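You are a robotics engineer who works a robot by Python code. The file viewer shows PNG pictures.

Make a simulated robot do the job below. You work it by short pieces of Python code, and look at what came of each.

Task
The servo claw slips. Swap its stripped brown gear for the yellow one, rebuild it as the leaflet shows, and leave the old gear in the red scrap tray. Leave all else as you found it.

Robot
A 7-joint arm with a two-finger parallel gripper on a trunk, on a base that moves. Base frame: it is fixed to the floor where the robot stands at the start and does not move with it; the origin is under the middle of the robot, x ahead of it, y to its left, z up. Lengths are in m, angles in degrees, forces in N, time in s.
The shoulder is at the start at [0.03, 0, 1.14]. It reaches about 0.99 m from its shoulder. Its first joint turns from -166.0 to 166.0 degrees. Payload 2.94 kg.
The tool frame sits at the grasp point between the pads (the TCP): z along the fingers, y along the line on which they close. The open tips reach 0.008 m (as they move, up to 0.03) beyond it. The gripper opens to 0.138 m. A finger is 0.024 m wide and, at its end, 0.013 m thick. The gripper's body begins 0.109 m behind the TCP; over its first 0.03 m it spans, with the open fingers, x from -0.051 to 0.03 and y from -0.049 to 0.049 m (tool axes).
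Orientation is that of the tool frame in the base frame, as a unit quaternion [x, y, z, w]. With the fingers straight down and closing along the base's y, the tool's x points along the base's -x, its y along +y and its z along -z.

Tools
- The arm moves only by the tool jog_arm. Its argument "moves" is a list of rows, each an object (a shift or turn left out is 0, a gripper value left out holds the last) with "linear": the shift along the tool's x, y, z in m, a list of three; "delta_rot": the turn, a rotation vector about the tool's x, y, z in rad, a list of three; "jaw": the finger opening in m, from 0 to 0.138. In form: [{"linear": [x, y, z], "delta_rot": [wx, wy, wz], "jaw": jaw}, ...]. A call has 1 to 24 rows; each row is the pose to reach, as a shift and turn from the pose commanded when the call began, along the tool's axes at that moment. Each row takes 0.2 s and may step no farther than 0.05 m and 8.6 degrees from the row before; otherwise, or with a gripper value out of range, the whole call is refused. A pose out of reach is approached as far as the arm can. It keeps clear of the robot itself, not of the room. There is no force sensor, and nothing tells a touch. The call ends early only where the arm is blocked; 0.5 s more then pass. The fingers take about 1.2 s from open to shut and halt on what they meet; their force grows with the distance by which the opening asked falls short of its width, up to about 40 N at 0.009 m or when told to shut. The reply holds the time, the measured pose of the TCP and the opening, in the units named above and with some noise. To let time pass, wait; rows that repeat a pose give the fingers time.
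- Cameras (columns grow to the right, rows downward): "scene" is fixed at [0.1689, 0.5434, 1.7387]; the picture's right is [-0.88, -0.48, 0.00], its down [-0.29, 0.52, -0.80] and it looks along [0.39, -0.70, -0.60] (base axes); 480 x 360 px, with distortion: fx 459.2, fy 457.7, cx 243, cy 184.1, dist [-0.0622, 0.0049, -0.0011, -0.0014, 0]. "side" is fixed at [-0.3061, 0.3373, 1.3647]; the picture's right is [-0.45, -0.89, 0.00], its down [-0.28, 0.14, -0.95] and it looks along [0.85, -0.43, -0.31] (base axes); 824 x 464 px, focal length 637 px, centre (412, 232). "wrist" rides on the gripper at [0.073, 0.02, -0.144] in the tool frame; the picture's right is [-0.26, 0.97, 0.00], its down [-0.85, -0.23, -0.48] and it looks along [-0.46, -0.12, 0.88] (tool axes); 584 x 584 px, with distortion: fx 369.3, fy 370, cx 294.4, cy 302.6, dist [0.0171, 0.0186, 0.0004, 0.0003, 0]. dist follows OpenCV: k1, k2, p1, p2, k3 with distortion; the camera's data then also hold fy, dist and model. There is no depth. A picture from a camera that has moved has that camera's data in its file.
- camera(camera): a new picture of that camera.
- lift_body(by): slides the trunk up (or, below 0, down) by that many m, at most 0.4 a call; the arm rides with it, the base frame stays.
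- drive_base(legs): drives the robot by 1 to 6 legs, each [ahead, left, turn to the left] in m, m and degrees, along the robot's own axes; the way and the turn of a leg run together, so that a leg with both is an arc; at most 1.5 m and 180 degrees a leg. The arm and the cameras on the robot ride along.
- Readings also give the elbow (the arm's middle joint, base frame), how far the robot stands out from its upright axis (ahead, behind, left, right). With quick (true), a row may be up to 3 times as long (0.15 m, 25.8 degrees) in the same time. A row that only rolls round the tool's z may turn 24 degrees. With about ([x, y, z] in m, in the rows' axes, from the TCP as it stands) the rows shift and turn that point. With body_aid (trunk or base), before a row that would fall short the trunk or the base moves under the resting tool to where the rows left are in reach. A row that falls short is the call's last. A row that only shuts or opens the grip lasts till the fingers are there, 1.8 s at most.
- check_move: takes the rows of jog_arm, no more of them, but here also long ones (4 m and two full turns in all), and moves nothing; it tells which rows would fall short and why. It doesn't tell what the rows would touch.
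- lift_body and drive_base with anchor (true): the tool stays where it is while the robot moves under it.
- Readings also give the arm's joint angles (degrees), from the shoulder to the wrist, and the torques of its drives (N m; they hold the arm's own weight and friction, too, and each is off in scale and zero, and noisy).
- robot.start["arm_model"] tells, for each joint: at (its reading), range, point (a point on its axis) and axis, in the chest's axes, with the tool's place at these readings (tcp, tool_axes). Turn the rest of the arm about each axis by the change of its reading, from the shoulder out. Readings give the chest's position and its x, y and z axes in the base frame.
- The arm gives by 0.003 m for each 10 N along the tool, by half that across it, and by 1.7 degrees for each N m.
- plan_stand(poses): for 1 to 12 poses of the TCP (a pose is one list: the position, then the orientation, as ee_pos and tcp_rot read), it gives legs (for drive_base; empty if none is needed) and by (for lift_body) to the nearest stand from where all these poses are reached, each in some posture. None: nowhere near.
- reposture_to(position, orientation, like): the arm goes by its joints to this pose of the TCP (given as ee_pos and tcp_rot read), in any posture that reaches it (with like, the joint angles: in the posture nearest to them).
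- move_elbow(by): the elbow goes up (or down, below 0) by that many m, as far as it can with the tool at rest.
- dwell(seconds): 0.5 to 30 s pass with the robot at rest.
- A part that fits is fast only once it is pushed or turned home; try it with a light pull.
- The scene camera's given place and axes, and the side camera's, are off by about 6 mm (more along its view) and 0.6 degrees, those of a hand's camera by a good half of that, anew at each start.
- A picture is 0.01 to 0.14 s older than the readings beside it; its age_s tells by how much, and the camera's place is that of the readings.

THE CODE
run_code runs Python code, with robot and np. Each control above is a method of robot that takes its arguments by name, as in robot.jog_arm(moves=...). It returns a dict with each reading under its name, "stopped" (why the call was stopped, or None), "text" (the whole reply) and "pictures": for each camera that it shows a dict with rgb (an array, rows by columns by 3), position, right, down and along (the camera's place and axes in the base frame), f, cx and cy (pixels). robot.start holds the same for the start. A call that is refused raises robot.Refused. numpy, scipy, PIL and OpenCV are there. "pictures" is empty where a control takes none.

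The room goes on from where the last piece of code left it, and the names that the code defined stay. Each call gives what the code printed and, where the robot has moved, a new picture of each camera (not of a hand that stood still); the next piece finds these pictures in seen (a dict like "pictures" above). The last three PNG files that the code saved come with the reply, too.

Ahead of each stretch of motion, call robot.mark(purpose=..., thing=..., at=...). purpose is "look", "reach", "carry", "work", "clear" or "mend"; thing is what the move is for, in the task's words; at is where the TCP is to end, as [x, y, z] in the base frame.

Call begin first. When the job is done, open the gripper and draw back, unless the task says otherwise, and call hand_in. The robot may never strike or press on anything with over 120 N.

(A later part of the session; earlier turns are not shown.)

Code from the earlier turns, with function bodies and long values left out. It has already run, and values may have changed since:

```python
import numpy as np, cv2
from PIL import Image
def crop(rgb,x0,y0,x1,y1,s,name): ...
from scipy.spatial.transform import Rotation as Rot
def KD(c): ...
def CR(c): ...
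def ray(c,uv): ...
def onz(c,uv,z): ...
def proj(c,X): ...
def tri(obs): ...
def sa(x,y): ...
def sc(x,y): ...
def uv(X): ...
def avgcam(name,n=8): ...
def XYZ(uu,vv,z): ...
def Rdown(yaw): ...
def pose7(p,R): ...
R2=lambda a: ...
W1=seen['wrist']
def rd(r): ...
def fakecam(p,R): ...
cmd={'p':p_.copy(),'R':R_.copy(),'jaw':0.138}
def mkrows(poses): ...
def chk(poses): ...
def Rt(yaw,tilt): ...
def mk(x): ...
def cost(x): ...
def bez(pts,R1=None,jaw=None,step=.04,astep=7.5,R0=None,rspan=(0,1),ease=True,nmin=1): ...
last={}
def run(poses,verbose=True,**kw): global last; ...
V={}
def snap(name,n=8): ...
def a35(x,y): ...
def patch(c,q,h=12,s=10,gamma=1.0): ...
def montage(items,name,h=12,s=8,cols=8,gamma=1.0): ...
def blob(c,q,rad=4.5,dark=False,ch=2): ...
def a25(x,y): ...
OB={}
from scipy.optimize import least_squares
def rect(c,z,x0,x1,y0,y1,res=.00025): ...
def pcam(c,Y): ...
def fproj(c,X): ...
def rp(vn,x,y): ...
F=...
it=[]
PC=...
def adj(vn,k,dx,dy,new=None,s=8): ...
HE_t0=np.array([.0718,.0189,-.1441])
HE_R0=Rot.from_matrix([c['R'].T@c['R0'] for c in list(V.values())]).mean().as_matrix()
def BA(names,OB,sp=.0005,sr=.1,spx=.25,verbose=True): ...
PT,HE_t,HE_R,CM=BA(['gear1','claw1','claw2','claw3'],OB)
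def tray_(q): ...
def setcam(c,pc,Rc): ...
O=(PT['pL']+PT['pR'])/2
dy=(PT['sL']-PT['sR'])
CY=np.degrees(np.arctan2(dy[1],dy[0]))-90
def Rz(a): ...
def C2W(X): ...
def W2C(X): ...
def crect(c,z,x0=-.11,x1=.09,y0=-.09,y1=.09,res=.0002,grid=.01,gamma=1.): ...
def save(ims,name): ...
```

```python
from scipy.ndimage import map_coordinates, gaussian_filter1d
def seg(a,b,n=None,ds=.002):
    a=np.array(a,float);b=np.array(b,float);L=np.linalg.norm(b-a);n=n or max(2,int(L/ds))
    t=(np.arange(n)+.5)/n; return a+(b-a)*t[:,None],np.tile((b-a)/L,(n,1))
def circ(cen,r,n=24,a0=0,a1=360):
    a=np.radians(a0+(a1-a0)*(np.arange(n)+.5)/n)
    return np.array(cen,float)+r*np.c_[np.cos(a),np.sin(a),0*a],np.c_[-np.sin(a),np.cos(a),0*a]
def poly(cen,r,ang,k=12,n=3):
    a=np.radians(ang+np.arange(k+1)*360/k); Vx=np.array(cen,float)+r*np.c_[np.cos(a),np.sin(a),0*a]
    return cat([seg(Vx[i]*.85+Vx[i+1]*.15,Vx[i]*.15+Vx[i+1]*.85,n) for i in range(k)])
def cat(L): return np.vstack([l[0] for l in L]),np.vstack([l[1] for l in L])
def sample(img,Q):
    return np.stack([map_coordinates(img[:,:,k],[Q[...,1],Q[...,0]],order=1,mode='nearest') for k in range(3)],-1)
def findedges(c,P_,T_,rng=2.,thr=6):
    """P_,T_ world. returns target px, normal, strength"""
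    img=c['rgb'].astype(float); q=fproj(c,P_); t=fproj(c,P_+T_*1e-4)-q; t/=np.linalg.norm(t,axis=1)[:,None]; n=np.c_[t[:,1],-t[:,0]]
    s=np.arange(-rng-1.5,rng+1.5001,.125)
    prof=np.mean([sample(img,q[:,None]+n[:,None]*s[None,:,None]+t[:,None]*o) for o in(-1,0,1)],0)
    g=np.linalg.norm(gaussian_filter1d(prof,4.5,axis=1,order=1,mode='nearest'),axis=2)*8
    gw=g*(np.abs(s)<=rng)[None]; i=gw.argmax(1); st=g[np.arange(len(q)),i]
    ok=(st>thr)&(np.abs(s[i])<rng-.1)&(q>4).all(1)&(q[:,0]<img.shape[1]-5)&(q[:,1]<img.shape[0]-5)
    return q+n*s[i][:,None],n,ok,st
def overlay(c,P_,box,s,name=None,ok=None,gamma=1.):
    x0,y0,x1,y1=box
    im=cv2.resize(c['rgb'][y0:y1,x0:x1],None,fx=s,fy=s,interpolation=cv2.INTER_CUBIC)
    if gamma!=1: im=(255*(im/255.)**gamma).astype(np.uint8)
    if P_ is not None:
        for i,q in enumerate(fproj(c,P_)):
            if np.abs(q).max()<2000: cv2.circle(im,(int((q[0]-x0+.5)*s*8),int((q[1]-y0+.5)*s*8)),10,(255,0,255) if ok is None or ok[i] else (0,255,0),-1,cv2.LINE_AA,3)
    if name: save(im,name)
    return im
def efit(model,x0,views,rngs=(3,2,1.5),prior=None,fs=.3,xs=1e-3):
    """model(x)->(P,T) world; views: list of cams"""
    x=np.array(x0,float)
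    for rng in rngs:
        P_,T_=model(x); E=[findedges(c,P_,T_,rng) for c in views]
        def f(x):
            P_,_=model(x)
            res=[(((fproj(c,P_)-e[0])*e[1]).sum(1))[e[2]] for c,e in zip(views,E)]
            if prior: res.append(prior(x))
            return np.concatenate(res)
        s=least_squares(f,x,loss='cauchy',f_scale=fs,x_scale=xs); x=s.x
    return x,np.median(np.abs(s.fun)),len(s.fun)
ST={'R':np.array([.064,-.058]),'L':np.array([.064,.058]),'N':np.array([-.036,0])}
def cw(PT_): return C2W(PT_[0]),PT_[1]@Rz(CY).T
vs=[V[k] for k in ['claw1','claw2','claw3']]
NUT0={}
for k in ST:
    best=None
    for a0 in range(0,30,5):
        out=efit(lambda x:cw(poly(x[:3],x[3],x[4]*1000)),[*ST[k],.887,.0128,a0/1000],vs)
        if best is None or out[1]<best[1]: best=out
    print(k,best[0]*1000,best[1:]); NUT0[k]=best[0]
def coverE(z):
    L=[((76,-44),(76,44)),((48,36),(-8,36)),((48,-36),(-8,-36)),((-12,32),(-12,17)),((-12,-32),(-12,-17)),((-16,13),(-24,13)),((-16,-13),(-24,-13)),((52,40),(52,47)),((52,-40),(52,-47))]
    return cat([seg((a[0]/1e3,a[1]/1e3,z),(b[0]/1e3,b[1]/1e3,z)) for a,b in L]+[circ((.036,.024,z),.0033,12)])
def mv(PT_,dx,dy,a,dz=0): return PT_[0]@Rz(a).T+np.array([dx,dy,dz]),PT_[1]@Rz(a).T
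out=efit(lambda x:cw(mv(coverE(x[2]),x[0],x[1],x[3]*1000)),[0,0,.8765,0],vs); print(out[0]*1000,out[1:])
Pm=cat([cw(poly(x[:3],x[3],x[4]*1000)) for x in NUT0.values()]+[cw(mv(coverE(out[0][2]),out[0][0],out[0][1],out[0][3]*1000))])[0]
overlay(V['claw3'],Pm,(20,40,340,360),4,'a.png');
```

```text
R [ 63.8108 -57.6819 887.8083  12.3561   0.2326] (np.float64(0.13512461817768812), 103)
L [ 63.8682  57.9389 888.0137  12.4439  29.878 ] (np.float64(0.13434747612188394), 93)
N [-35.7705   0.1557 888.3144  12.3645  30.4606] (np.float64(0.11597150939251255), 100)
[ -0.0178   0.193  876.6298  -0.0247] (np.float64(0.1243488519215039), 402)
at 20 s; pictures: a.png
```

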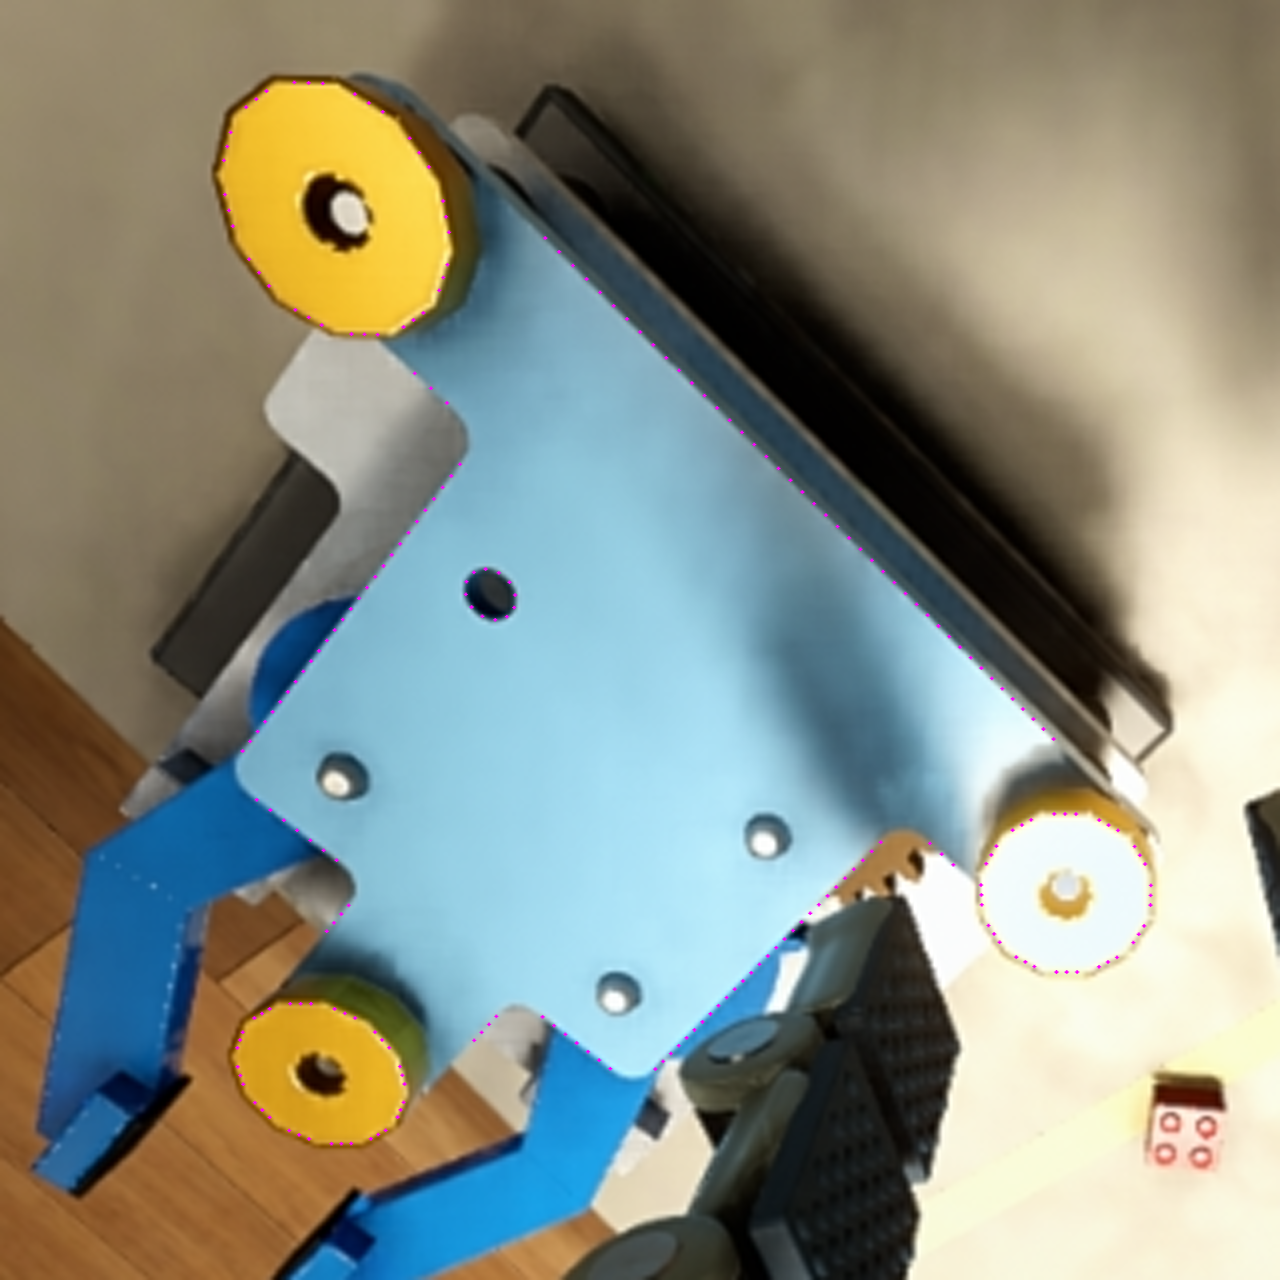

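```python
O=O+Rz(CY)@np.array([-.00002,.00019,0]); CY=CY-.025
ZC=.8766; ZN=.888
for vn in ['gear1','claw1','claw2','claw3']:
    c=V[vn]; print(vn,(c['tp']-c['cp'])*1000,Rot.from_matrix(c['tR']@c['cR'].T).as_rotvec(degrees=True))
print(last['text'])
dR=Rot.from_matrix([V[vn]['tR']@V[vn]['cR'].T for vn in ['gear1','claw1','claw2','claw3']]).mean(); print(dR.as_rotvec(degrees=True))
cmd['R']=dR.as_matrix()@cmd['R']; cmd['p']=cmd['p']+np.array([-.0004,-.0015,-.0002])
TIP=.0305
def Rc(a): return Rdown(CY+a)     # tool yaw relative to the claw
def P3(xy,z): return C2W([xy[0],xy[1],z])
def mkrows(poses):
    rows=[];prev=np.zeros(3)
    for p,R,j in poses:
        rv=Rot.from_matrix(cmd['R'].T@R).as_rotvec(); n=np.linalg.norm(rv)
        if n>1e-6:
            alt=[rv*(1+2*np.pi*k/n) for k in(-1,0,1)]; rv=min(alt,key=lambda a:np.linalg.norm(a-prev))
        prev=rv
        row={'linear':[float(a) for a in cmd['R'].T@(p-cmd['p'])],'delta_rot':[float(a) for a in rv]}
        if j is not None: row['jaw']=float(j)
        rows.append(row)
    return rows
def spin(xy,a0,a1,z0,z1,jaw=None,st=22.):
    n=int(np.ceil(abs(a1-a0)/st)); 
    return [(P3(xy,z0+(z1-z0)*i/n),Rc(a0+(a1-a0)*i/n),jaw) for i in range(1,n+1)]
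zg=ZC+.0025+TIP
test=[(P3(ST['R'],zg),Rc(-135),None)]+spin(ST['R'],-135,195,zg,zg+.0015)
print(robot.check_move(moves=mkrows(test))['text'])
```

```text
gear1 [-2.5739  0.4171  0.9783] [-0.2859 -0.0663  0.3169]
claw1 [-1.181  -1.9525 -0.7653] [-0.0619 -0.0974  0.2341]
claw2 [-0.4732 -1.5454 -0.0834] [-0.1622  0.1034 -0.1447]
claw3 [-0.2808 -1.431  -0.242 ] [-0.1187  0.2185  0.2217]
time_s: 20.3
ee_pos: [0.7736, -0.0505, 0.9372]
tcp_rot: [0.674, 0.739, -0.002, 0.0]
width: 0.0444
joint angles: [-46.1, 41.3, -11.9, 85.7, 9.7, 54.2, 139.5]
joint torques: [1.21, -18.85, -0.16, -5.23, -0.08, 0.17, 0.2]
elbow: [0.606, -0.2996, 1.3904]
joints allow a turn about the tool's z of: [60.0, -360.0]
trunk travel left (down, up): [-0.361, 0.093]
robot x, y, heading: [0.4774, -0.5569, 23.4]
stands out: [0.535, 0.283, 0.434, 0.283]
chest position: [0.4781, -0.5556, 1.1407]
chest axes: [[0.9182, 0.3962, 0.0001], [-0.3962, 0.9182, 0.0001], [0.0, -0.0001, 1.0]]
[-0.1572  0.0395  0.157 ]
every row is in reach
at 20 s; pictures: scene, wrist, side
```

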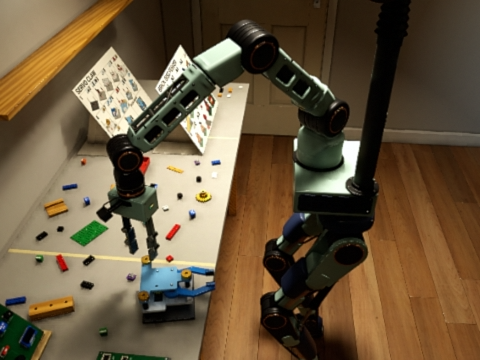

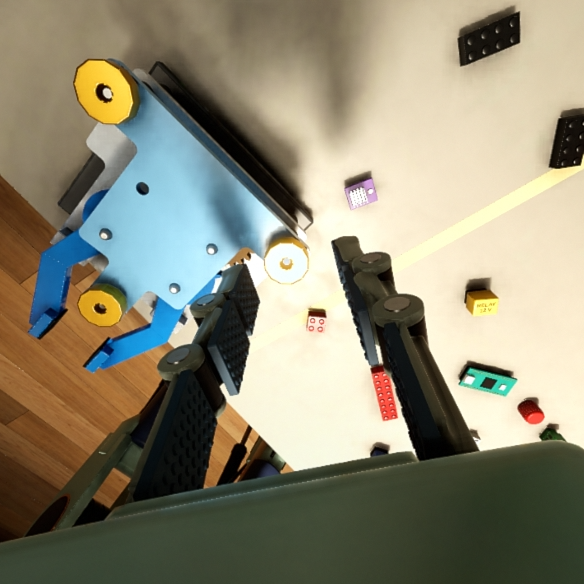

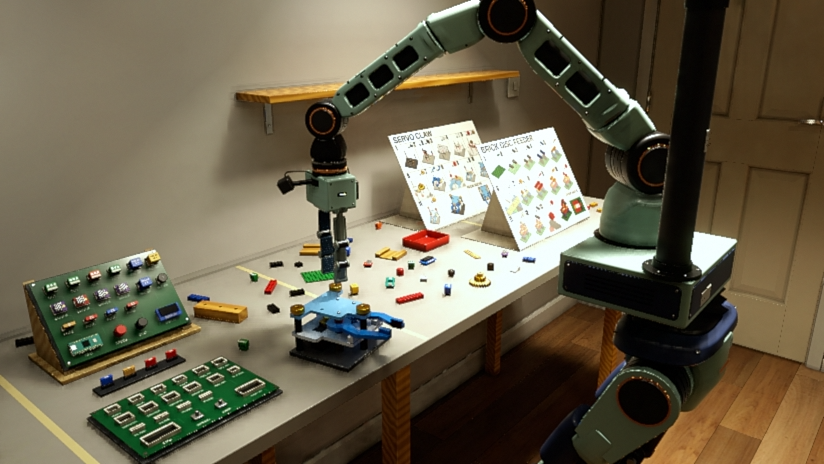

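```python
def tipz(w): return float(np.interp(w,[0,.02,.044,.06,.0844,.11,.138],[.0295,.0303,.0305,.0302,.0289,.023,.0122]))
def tproj(X): return pcam(W1,(np.asarray(X,float)-HE_t)@HE_R)
def fmask(w):
    m=np.zeros((584,584),np.uint8); t=tipz(w); h=w/2
    for s in(1,-1):
        for B in [[(x,s*y,z) for x in(-.013,.013) for y in(h-.0005,h+.014) for z in(t+.0005,t-.035)],
                  [(x,s*y,z) for x in(-.015,.015) for y in(h-.001,h+.022) for z in(t-.03,t-.082)],
                  [(x,s*y,t-.07) for x in(-.016,.016) for y in(h,h+.024)]+[(x,s*y,-.109) for x in(-.016,.016) for y in(.008,.055)]]:
            cv2.fillConvexPoly(m,cv2.convexHull(np.clip(tproj(B),-2000,2000).astype(np.int32)),1)
    cv2.fillPoly(m,[np.array([(0,535),(110,503),(410,446),(584,432),(584,584),(0,584)])],1)
    return cv2.dilate(m,np.ones((5,5),np.uint8))
def locate(c,E,rngs=(5,2.5,1.5),extra=None,sp=.0015,sr=.08,pts=None,verbose=True):
    """E: (P,T) world edges. Fits the tool pose; priors from the readings"""
    if 'pos0' not in c: c['pos0']=c['position'].copy(); c['R0']=CR(c)
    R0=c['R0']@HE_R0.T; p0=c['pos0']-R0@HE_t0
    m=fmask(c['w'])
    if extra is not None: m=m|extra
    def cam(x):
        R=Rot.from_rotvec(x[3:]).as_matrix()@R0; return p0+x[:3]+R@HE_t,R@HE_R
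    x=np.r_[locate.off,np.zeros(3)]
    for rng in rngs:
        setcam(c,*cam(x)); tq,n,ok,st=findedges(c,E[0],E[1],rng)
        qi=np.clip(tq,0,583).astype(int); ok&=m[qi[:,1],qi[:,0]]==0
        def f(x):
            pc,Rc_=cam(x)
            return np.r_[((pcam(c,(E[0][ok]-pc)@Rc_)-tq[ok])*n[ok]).sum(1),(x[:3]-locate.off)/sp*.6,x[3:]/np.radians(sr)*.6]
        def loss(z):
            rho=np.array([np.log1p(z),1/(1+z),-1/(1+z)**2]); rho[0,-6:]=z[-6:];rho[1,-6:]=1;rho[2,-6:]=0; return rho
        s=least_squares(f,x,loss=loss,f_scale=.3 if rng<3 else .8,x_scale=1e-3); x=s.x
    setcam(c,*cam(x)); c['ok']=ok; c['E']=E
    c['err']=c['tp']-c['cp']; c['rerr']=Rot.from_matrix(c['tR']@c['cR'].T).as_rotvec(degrees=True)
    if verbose: print('  loc n',ok.sum(),'med',round(float(np.median(np.abs(s.fun[:-6]))),3),'vs reading',np.round(x[:3]*1000,2),np.round(np.degrees(x[3:]),2),'\n  tool(claw)',np.round(W2C(c['tp'])*1000,2),'vs cmd (claw axes)',np.round(c['err']@Rz(CY)*1000,2),'rot',np.round(c['rerr']@Rz(CY),2))
    return c
locate.off=np.zeros(3)
def Ecov(nuts='RLN'):
    L=[coverE(ZC)]+[poly([*ST[k],ZN],.0124,0) for k in nuts]+[circ((x,y,.8797),.0016,8) for x,y in[(0,.024),(0,-.024),(.036,-.024)]]
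    return cw(cat(L))
for vn in ['claw1','claw2','claw3']: locate(dict(V[vn]),Ecov())
robot.mark(purpose='reach',thing='rear right brass nut',at=[float(a) for a in P3(ST['R'],zg)])
r=run(bez([cmd['p'],P3(ST['R'],.928),P3(ST['R'],zg)],Rc(-135),jaw=.038,step=.012,rspan=(0,.7)))
c=locate(snap('nR0'),Ecov())
overlay(c,c['E'][0],(20,40,420,400),3,'a.png',c['ok']);
crop(avgcam('side')['rgb'],290,250,390,330,10,'b.png')
```

```text
loc n 250 med 0.129 vs reading [-0.32 -0.69  0.03] [-0.02  0.02  0.01] 
  tool(claw) [ 56.01 -24.71 964.71] vs cmd (claw axes) [-2.26 -1.03 -0.29] rot [-0.08 -0.01  0.2 ]
  loc n 249 med 0.126 vs reading [0.77 0.81 0.86] [-0.02 -0.03 -0.01] 
  tool(claw) [ 65.9  -52.43 955.2 ] vs cmd (claw axes) [-1.09 -0.87  0.2 ] rot [-0.14  0.28 -0.14]
  loc n 252 med 0.125 vs reading [-0.43 -0.04  0.56] [-0.02 -0.05 -0.1 ] 
  tool(claw) [ 68.4  -59.78 938.2 ] vs cmd (claw axes) [-0.98 -1.02  0.2 ] rot [-0.01  0.16  0.2 ]
t 21.4 p [ 0.7677 -0.05    0.9123] err mm [-1.5  0.   2.7] rot err [ 0.26  0.22 -0.11] w 0.0376 
   q [-47.5, 43.4, -13.5, 87.1, 12.4, 50.9, 153.7] tq [2.8, -15.44, -0.72, -3.13, -0.42, -0.06, 0.21] stopped None
nR0 HE [ 0.0716  0.0207 -0.1454] vs cmd [ 0.0707  0.02   -0.1483]
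  loc n 201 med 0.122 vs reading [ 0.34  1.47 -1.38] [ 0.02 -0.08 -0.01] 
  tool(claw) [ 64.37 -57.68 912.54] vs cmd (claw axes) [0.37 0.32 2.94] rot [ 0.26  0.2  -0.14]
at 21 s; pictures: scene, wrist, side, a.png, b.png
```

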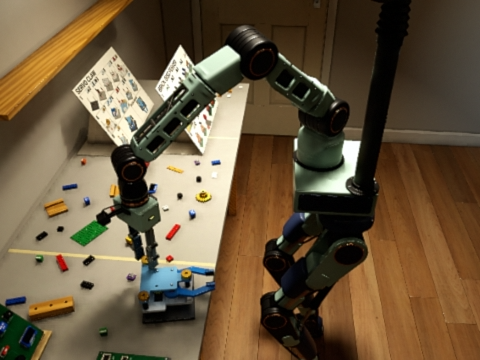

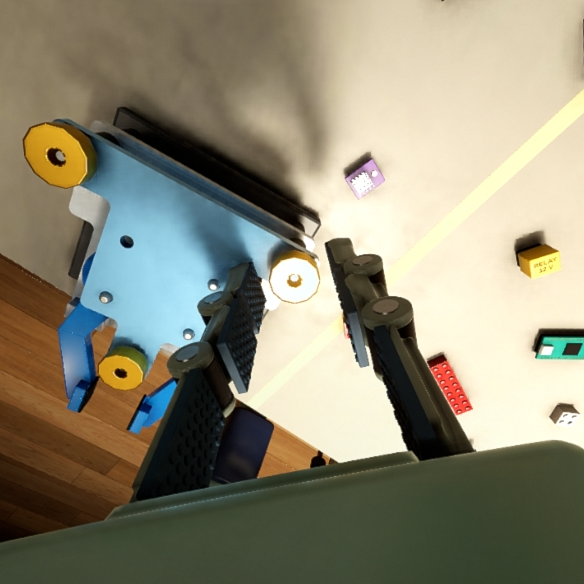

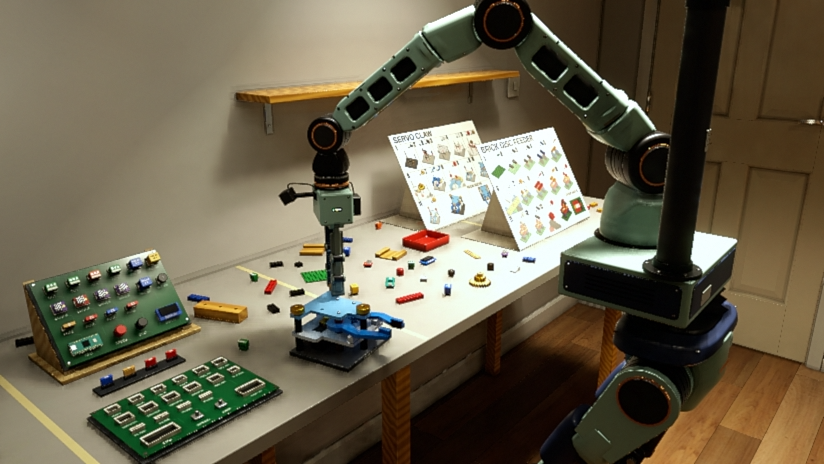

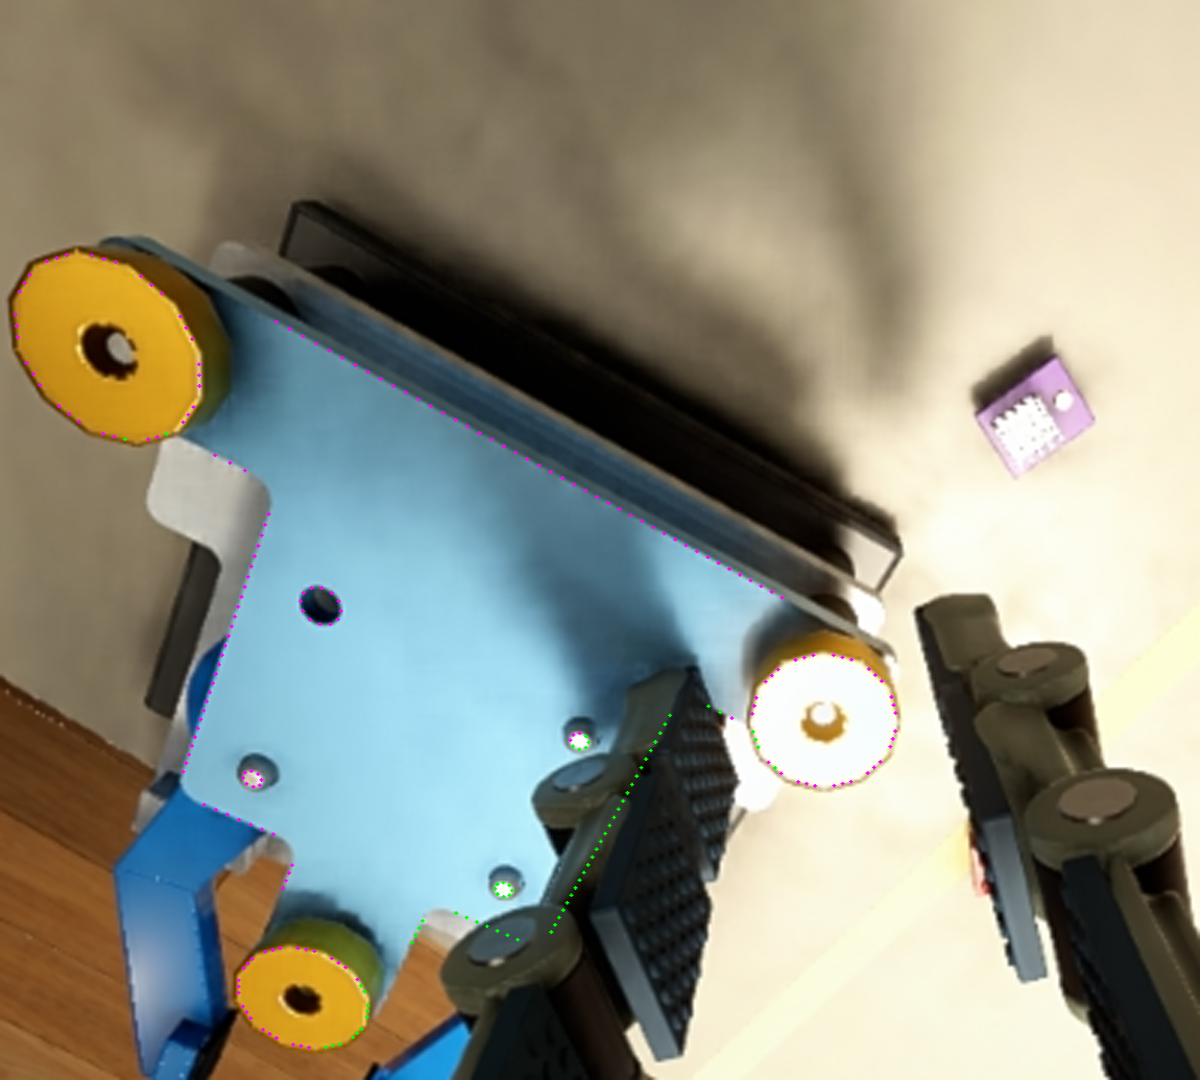

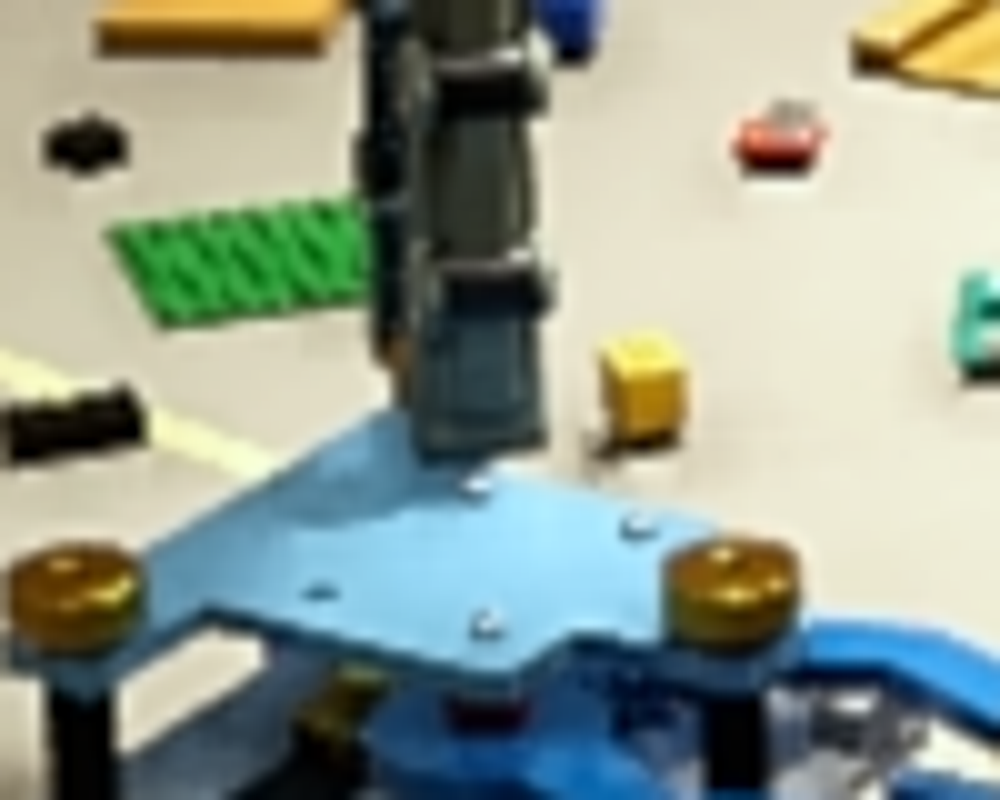

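```python
for q in [(249.8,262.2),(324.8,241.7)]:
    d=tray_(q); print([np.round((HE_t+d*(z-HE_t[2])/d[2])*1000,1) for z in(.0305,.033,.036)])
def tipz(w): return float(np.interp(w,[0,.02,.038,.06,.0844,.11,.138],[.036,.0362,.0359,.034,.030,.023,.0122]))
TIP=.036
zg=ZC+.0024+TIP
robot.mark(purpose='reach',thing='rear right brass nut',at=[float(a) for a in P3(ST['R'],zg)])
g=(P3(ST['R'],zg),Rc(-135))
r=run([(*g,.038),(*g,.012)])
c=locate(snap('nR1'),Ecov())
overlay(c,None,(200,180,400,340),6,'a.png');
```

```text
[array([ 12.4, -19.6,  30.5]), array([ 11.5, -20.2,  33. ]), array([ 10.5, -20.9,  36. ])]
[array([12.9, 19.5, 30.5]), array([12. , 19.5, 33. ]), array([11. , 19.5, 36. ])]
t 22.8 p [ 0.7686 -0.0509  0.9149] err mm [-0.6 -0.9 -0.1] rot err [ 0.    0.   -0.11] w 0.026 
   q [-48.0, 43.1, -13.8, 87.4, 12.1, 50.9, 154.1] tq [2.21, -22.46, -1.61, -7.36, -0.37, -0.29, 0.18] stopped None
nR1 HE [ 0.0727  0.0188 -0.1444] vs cmd [ 0.0717  0.0185 -0.1443]
  loc n 191 med 0.123 vs reading [ 0.25  0.33 -1.21] [-0.03 -0.04 -0.11] 
  tool(claw) [ 64.27 -57.75 913.89] vs cmd (claw axes) [ 0.27  0.25 -1.11] rot [-0.07 -0.12 -0.14]
at 23 s; pictures: scene, wrist, side, a.png
```

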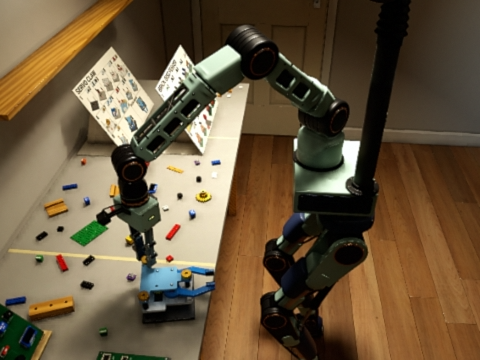

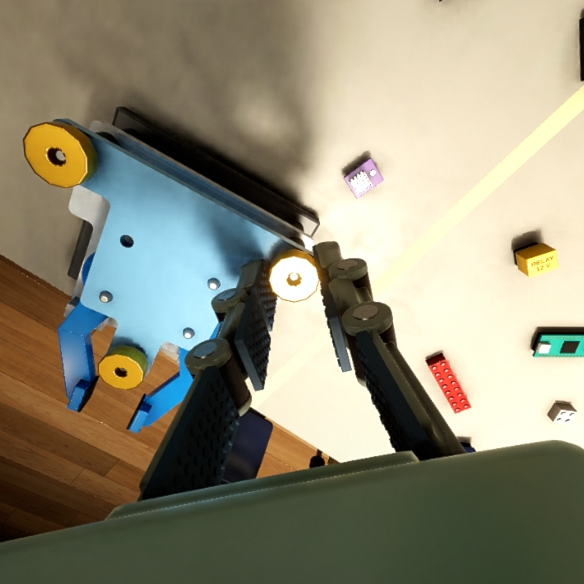

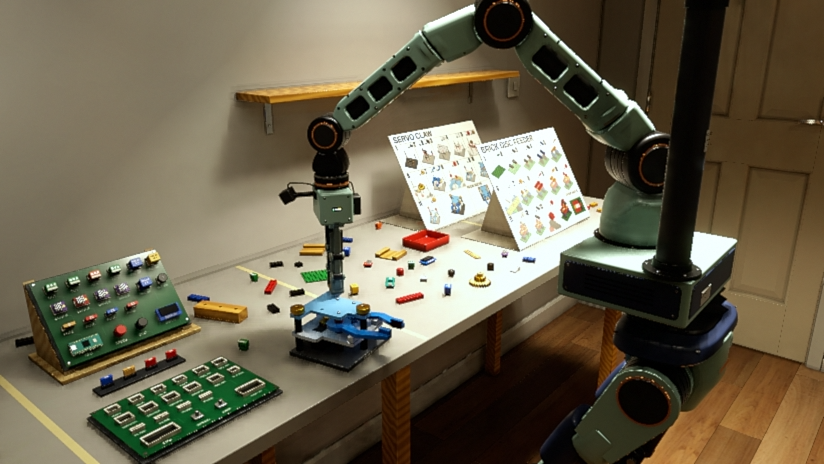

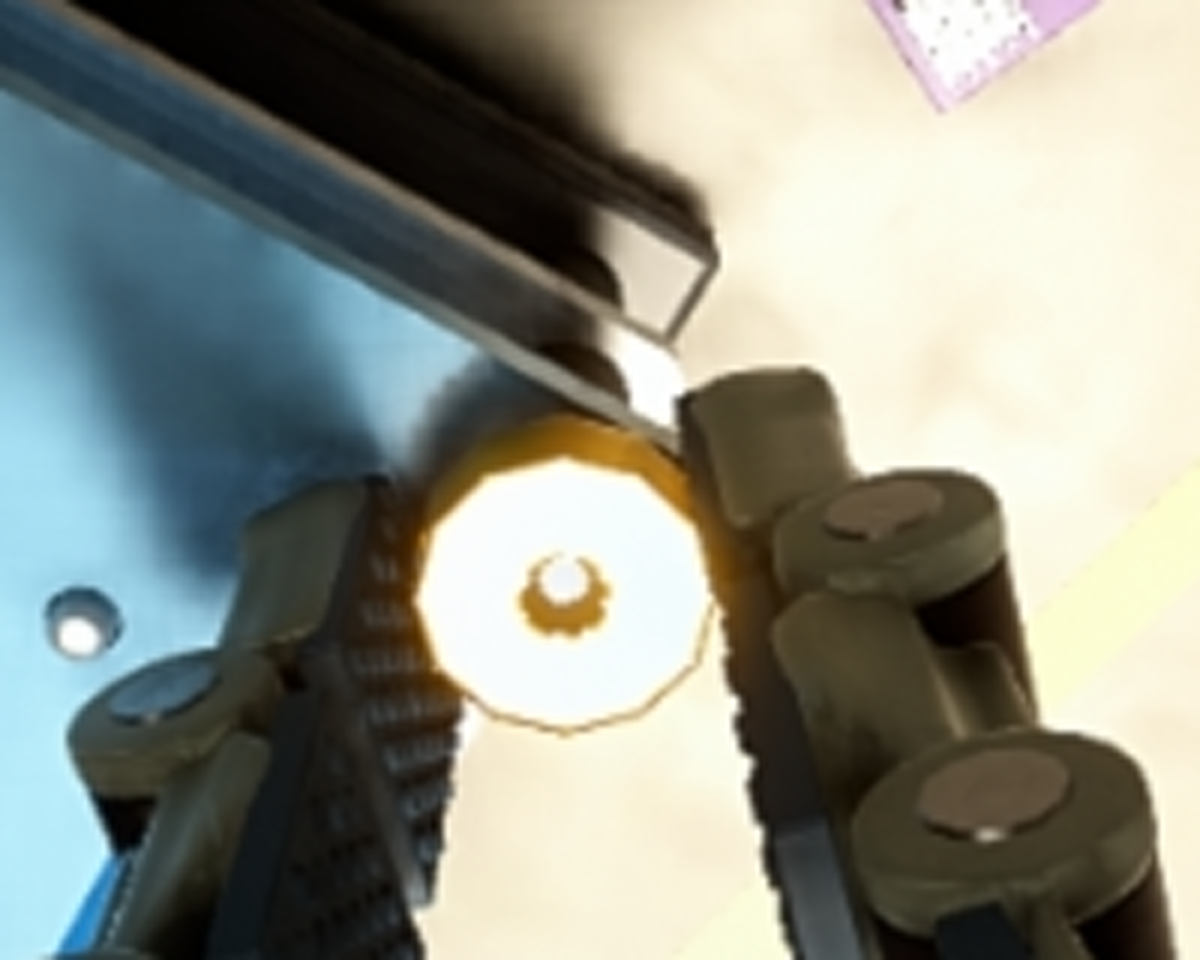

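```python
robot.mark(purpose='work',thing='rear right brass nut (unscrew)',at=[float(a) for a in P3(ST['R'],zg+.0015)])
r=run(spin(ST['R'],-135,-120,zg,zg,st=8))
c=locate(snap('nR2'),Ecov('LN'))
```

```text
t 23.6 p [ 0.7687 -0.0508  0.9149] err mm [-0.5 -0.8 -0.1] rot err [-0.08 -0.08 -0.19] w 0.026 
   q [-45.7, 42.8, -10.5, 87.2, 9.1, 50.9, 141.1] tq [1.74, -23.67, -1.29, -7.68, -0.42, -0.35, 0.07] stopped None
nR2 HE [ 0.0727  0.0196 -0.144 ] vs cmd [ 0.0721  0.0191 -0.1438]
  loc n 208 med 0.122 vs reading [-0.17  0.57 -1.13] [-0.09 -0.02 -0.26] 
  tool(claw) [ 64.39 -57.44 913.69] vs cmd (claw axes) [ 0.39  0.56 -1.31] rot [-0.16  0.09 -0.25]
at 24 s; pictures: scene, wrist, side
```

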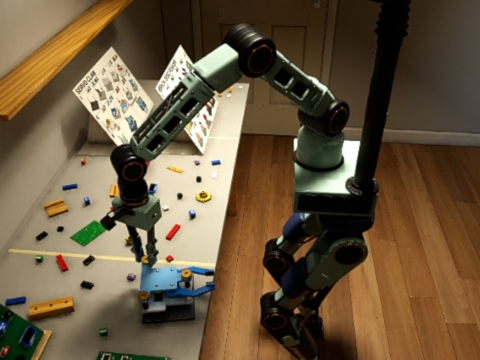

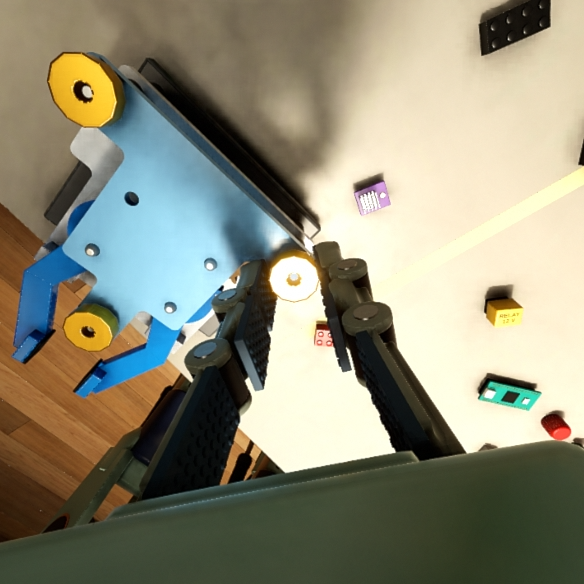

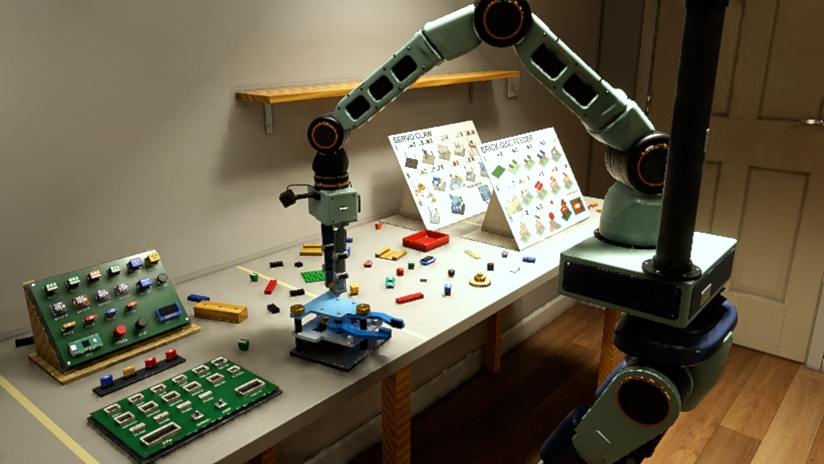

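```python
path=spin(ST['R'],-120,225,zg,zg+.0005)
t=robot.check_move(moves=mkrows(path))['text']; print(t)
if t!='every row is in reach': path=spin(ST['R'],-120,195,zg,zg+.0005)
r=run(path); print(r['text'])
c=locate(snap('nR3'),Ecov('LN'))
save([overlay(V[k],None,(240,220,350,320),7) for k in['nR1','nR3']],'a.png')
```

```text
every row is in reach
t 27.5 p [ 0.7686 -0.0499  0.916 ] err mm [-0.6  0.1  0.5] rot err [-0.09 -0.07  0.21] w 0.026 
   q [-1.5, 60.3, 61.8, 87.2, -56.0, 67.4, -162.4] tq [3.29, -22.57, 8.74, -4.82, -1.1, 0.22, 0.18] stopped None
time_s: 27.5
ee_pos: [0.7686, -0.0499, 0.916]
tcp_rot: [0.767, 0.641, 0.0, 0.001]
width: 0.026
joint angles: [-1.5, 60.3, 61.8, 87.2, -56.0, 67.4, -162.4]
joint torques: [3.29, -22.57, 8.74, -4.82, -1.1, 0.22, 0.18]
elbow: [0.783, -0.3825, 1.3086]
joints allow a turn about the tool's z of: [360.0, -10.0]
trunk travel left (down, up): [-0.361, 0.093]
robot x, y, heading: [0.4774, -0.5569, 23.4]
stands out: [0.547, 0.283, 0.42, 0.283]
chest position: [0.476, -0.5559, 1.1409]
chest axes: [[0.9182, 0.3962, -0.0001], [-0.3962, 0.9182, -0.0005], [-0.0001, 0.0005, 1.0]]
nR3 HE [ 0.0721  0.0196 -0.1437] vs cmd [ 0.0724  0.0185 -0.1441]
  loc n 161 med 0.126 vs reading [ 0.26  0.39 -1.02] [-0.03 -0.01 -0.1 ] 
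  tool(claw) [ 64.49 -57.59 914.62] vs cmd (claw axes) [ 0.49  0.41 -0.88] rot [-0.09  0.1   0.16]
at 27 s; pictures: scene, wrist, side, a.png
```

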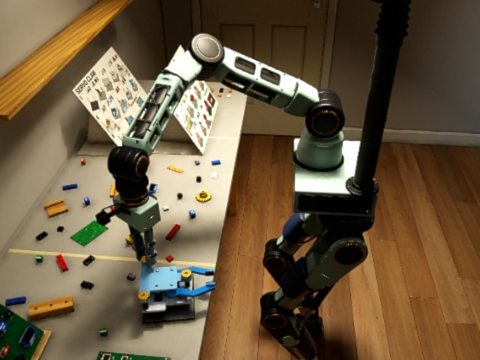

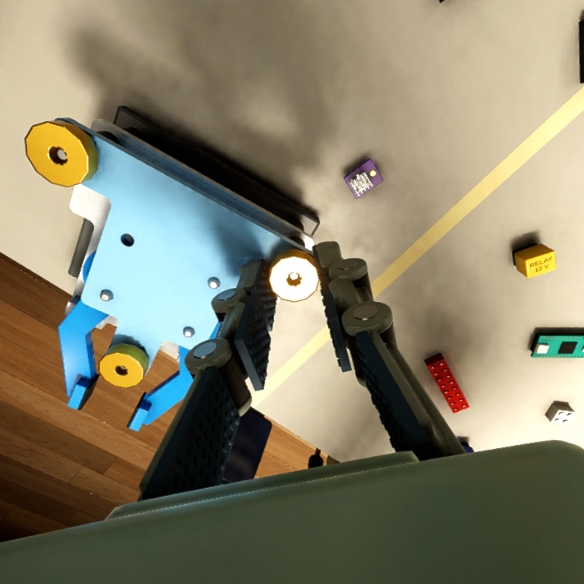

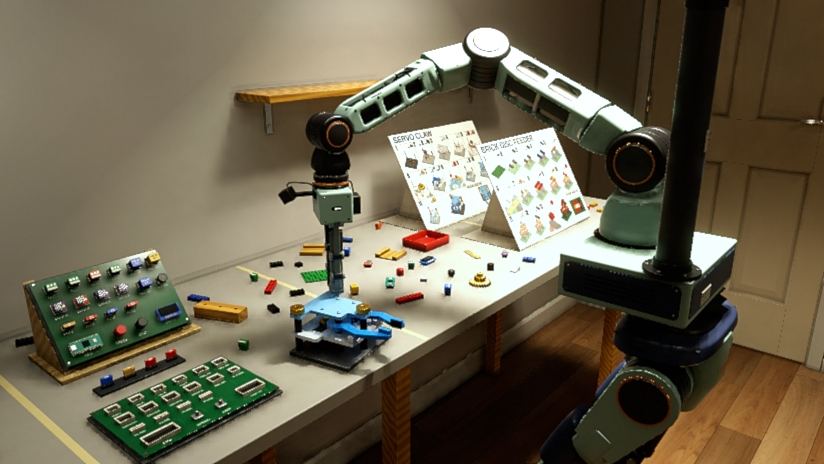

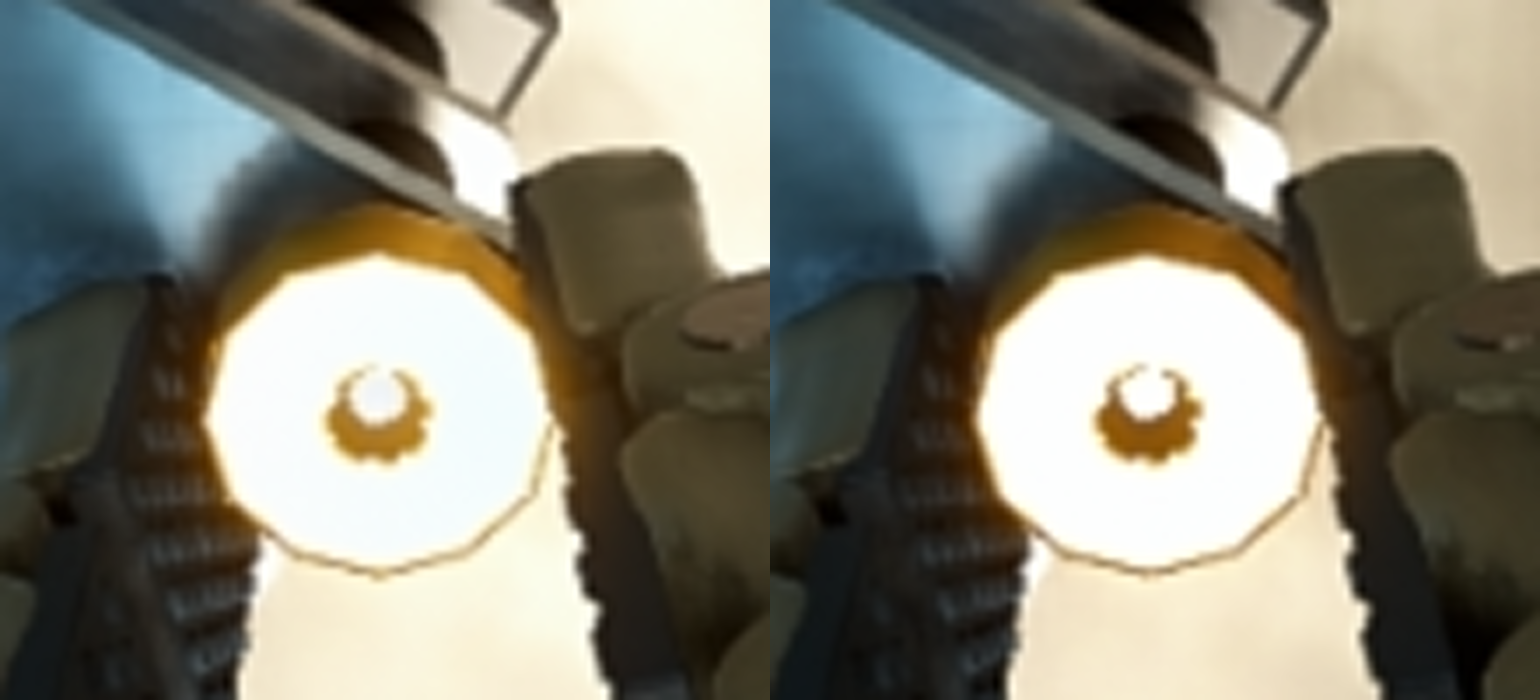

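```python
def rewind(k,a0,a1,z0,z1,jaw=.034):
    return [(P3(ST[k],z0),Rc(a0),jaw)]+spin(ST[k],a0,a1,z0,z1,jaw,st=23)
def ustroke(k,a0,a1,z0,rise=.001,pull=0):
    s=spin(ST[k],a0,a1,z0,z0+rise,st=23); n=len(s)
    return [(P3(ST[k],z0),Rc(a0),.012)]+[(p+np.array([0,0,pull*np.clip((i+1-(n-4))/4,0,1)]),R,j) for i,(p,R,j) in enumerate(s)]
r=run(rewind('R',225,-135,zg+.0005,zg))
c=locate(snap('nR4'),Ecov('LN'))
def nutfit(c,xy,z0,ang0=0,fixxy=True):
    if fixxy: out=efit(lambda x:cw(poly([xy[0],xy[1],x[0]],.0124,x[1]*1000)),[z0,ang0/1000],[c],rngs=(2,1.2))
    else: out=efit(lambda x:cw(poly([x[2],x[3],x[0]],.0124,x[1]*1000)),[z0,ang0/1000,*xy],[c],rngs=(2,1.2))
    return np.round(out[0]*1000,2),round(out[1],3),out[2]
print('nut before',nutfit(V['nR0'],ST['R'],ZN),'now',nutfit(c,ST['R'],ZN+.001))
r=run(ustroke('R',-135,225,zg,pull=.0012))
c=locate(snap('nR5'),Ecov('LN')); print('nut',nutfit(c,ST['R'],ZN+.002))
save([overlay(V[k],None,(240,220,350,320),7) for k in['nR4','nR5']],'a.png')
```

```text
t 32.1 p [ 0.7675 -0.0501  0.9152] err mm [-1.7 -0.1  0.2] rot err [-0.09 -0.07  0.14] w 0.0341 
   q [-48.3, 43.2, -14.4, 87.2, 12.5, 51.2, 153.4] tq [1.35, -19.9, -0.62, -4.22, -0.01, 0.21, 0.19] stopped None
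nR4 HE [ 0.0713  0.0216 -0.1431] vs cmd [ 0.0711  0.0195 -0.1432]
  loc n 171 med 0.129 vs reading [-0.32  1.06  0.3 ] [-0.05 -0.01 -0.12] 
  tool(claw) [ 64.36 -58.31 914.49] vs cmd (claw axes) [ 0.36 -0.31 -0.51] rot [-0.12  0.05  0.09]
nut before (array([887.92,  -0.01]), np.float64(0.093), 36) now (array([888.37,   0.47]), np.float64(0.05), 36)
t 36.4 p [ 0.7675 -0.0493  0.9152] err mm [-1.7  0.7 -2. ] rot err [-0.07  0.09 -0.02] w 0.0261 
   q [-1.4, 60.4, 62.1, 87.2, -56.2, 67.6, -162.0] tq [0.99, -20.13, 8.29, -3.85, -0.32, 0.26, 0.23] stopped None
nR5 HE [ 0.0706  0.0208 -0.144 ] vs cmd [ 0.0712  0.0192 -0.1419]
  loc n 162 med 0.134 vs reading [ 0.03  1.32 -0.05] [-0.04 -0.01 -0.14] 
  tool(claw) [ 64.19 -57.87 915.19] vs cmd (claw axes) [ 0.19  0.13 -2.01] rot [-0.16  0.15 -0.18]
nut (array([889.1 ,  -0.37]), np.float64(0.155), 36)
at 36 s; pictures: scene, wrist, side, a.png
```

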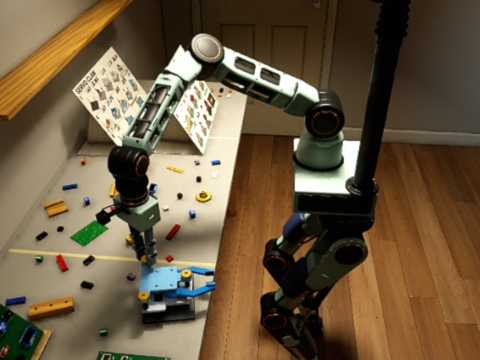

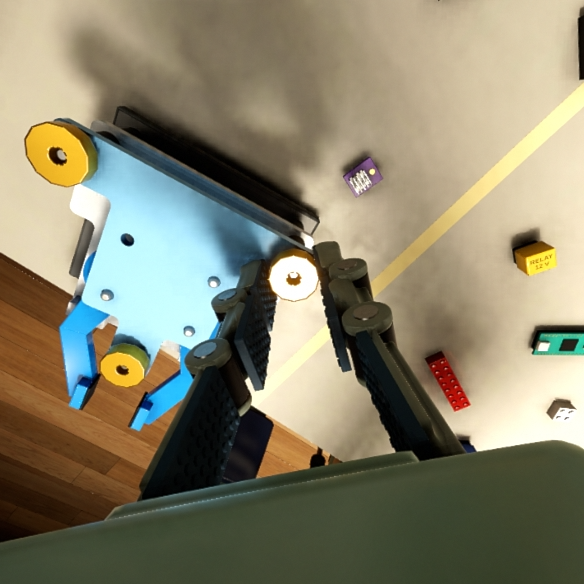

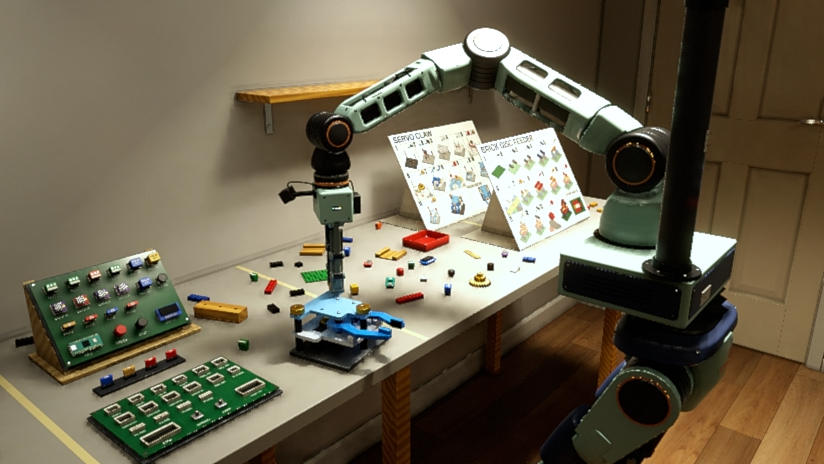

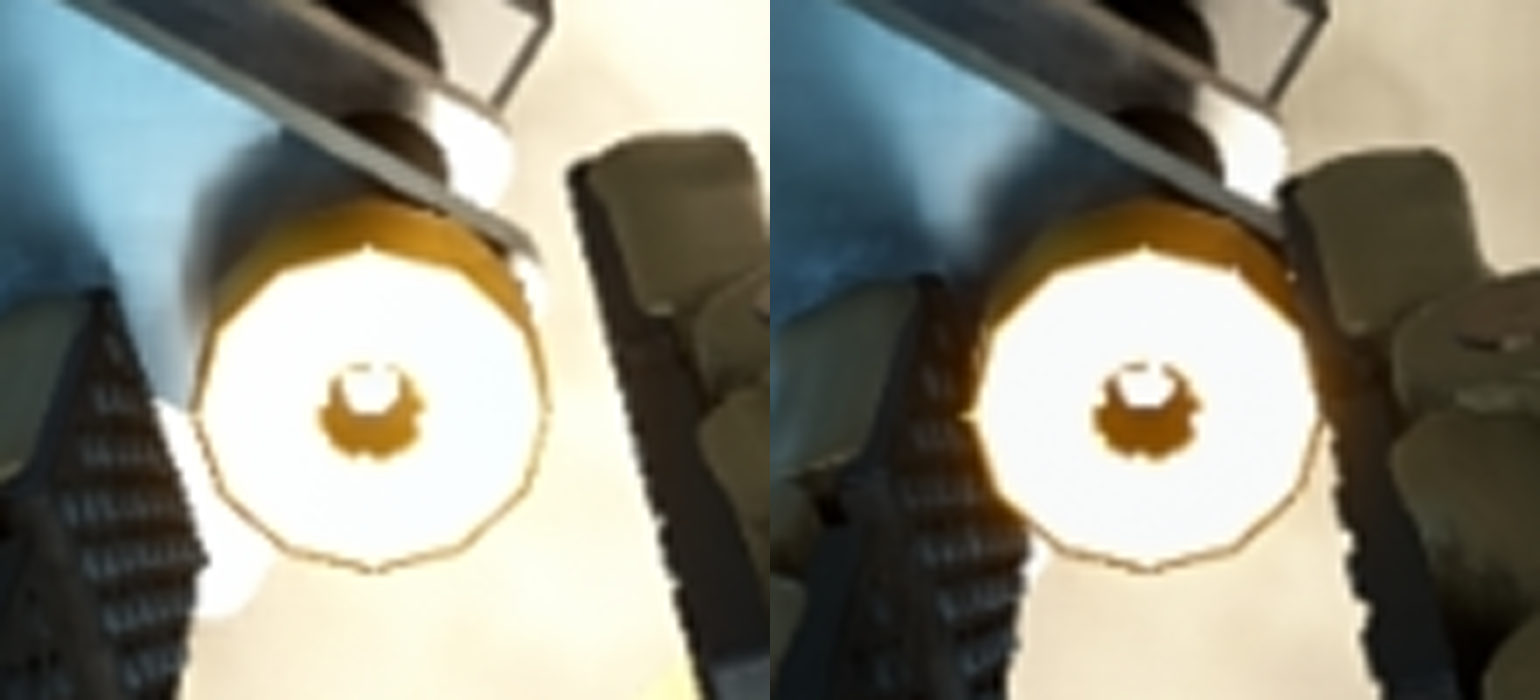

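```python
r=run(rewind('R',225,-135,zg+.0015,zg+.0005))
c=locate(snap('nR6'),Ecov('LN'));print('nut',nutfit(c,ST['R'],ZN+.0015))
r=run(ustroke('R',-135,225,zg+.0005,rise=.0008,pull=.0015))
c=locate(snap('nR7'),Ecov('LN')); print('nut',nutfit(c,ST['R'],ZN+.0025))
save([overlay(V[k],None,(240,220,350,320),7) for k in['nR6','nR7']],'a.png')
```

```text
t 40.7 p [ 0.767  -0.0496  0.9155] err mm [-2.2  0.4  0. ] rot err [ 0.34  0.13 -0.43] w 0.0336 
   q [-48.2, 42.8, -14.3, 87.7, 12.9, 50.8, 153.6] tq [1.25, -19.15, -0.49, -4.46, -0.13, 0.2, 0.2] stopped None
nR6 HE [ 0.0705  0.0206 -0.1444] vs cmd [ 0.0696  0.0194 -0.1447]
  loc n 170 med 0.119 vs reading [ 0.31  1.4  -0.2 ] [-0.02 -0.03 -0.07] 
  tool(claw) [ 63.61 -57.78 915.7 ] vs cmd (claw axes) [-0.39  0.22  0.2 ] rot [ 0.32  0.01 -0.33]
nut (array([889.26,  -0.02]), np.float64(0.068), 36)
t 45.0 p [ 0.7677 -0.0512  0.9175] err mm [-1.5 -1.2 -0.3] rot err [ 0.32 -0.03  0.14] w 0.0257 
   q [-0.8, 60.5, 62.9, 87.7, -56.7, 67.5, -161.8] tq [1.6, -19.25, 9.34, -2.6, 0.11, 0.03, 0.16] stopped None
nR7 HE [ 0.0727  0.02   -0.1423] vs cmd [ 0.0706  0.0186 -0.1424]
  loc n 171 med 0.269 vs reading [0.64 0.73 0.13] [-0.1   0.02 -0.27] 
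  tool(claw) [ 64.17 -57.94 915.96] vs cmd (claw axes) [ 0.17  0.06 -1.84] rot [ 0.22  0.   -0.07]
nut (array([889.23,  -0.  ]), np.float64(0.25), 36)
at 45 s; pictures: scene, wrist, side, a.png
```

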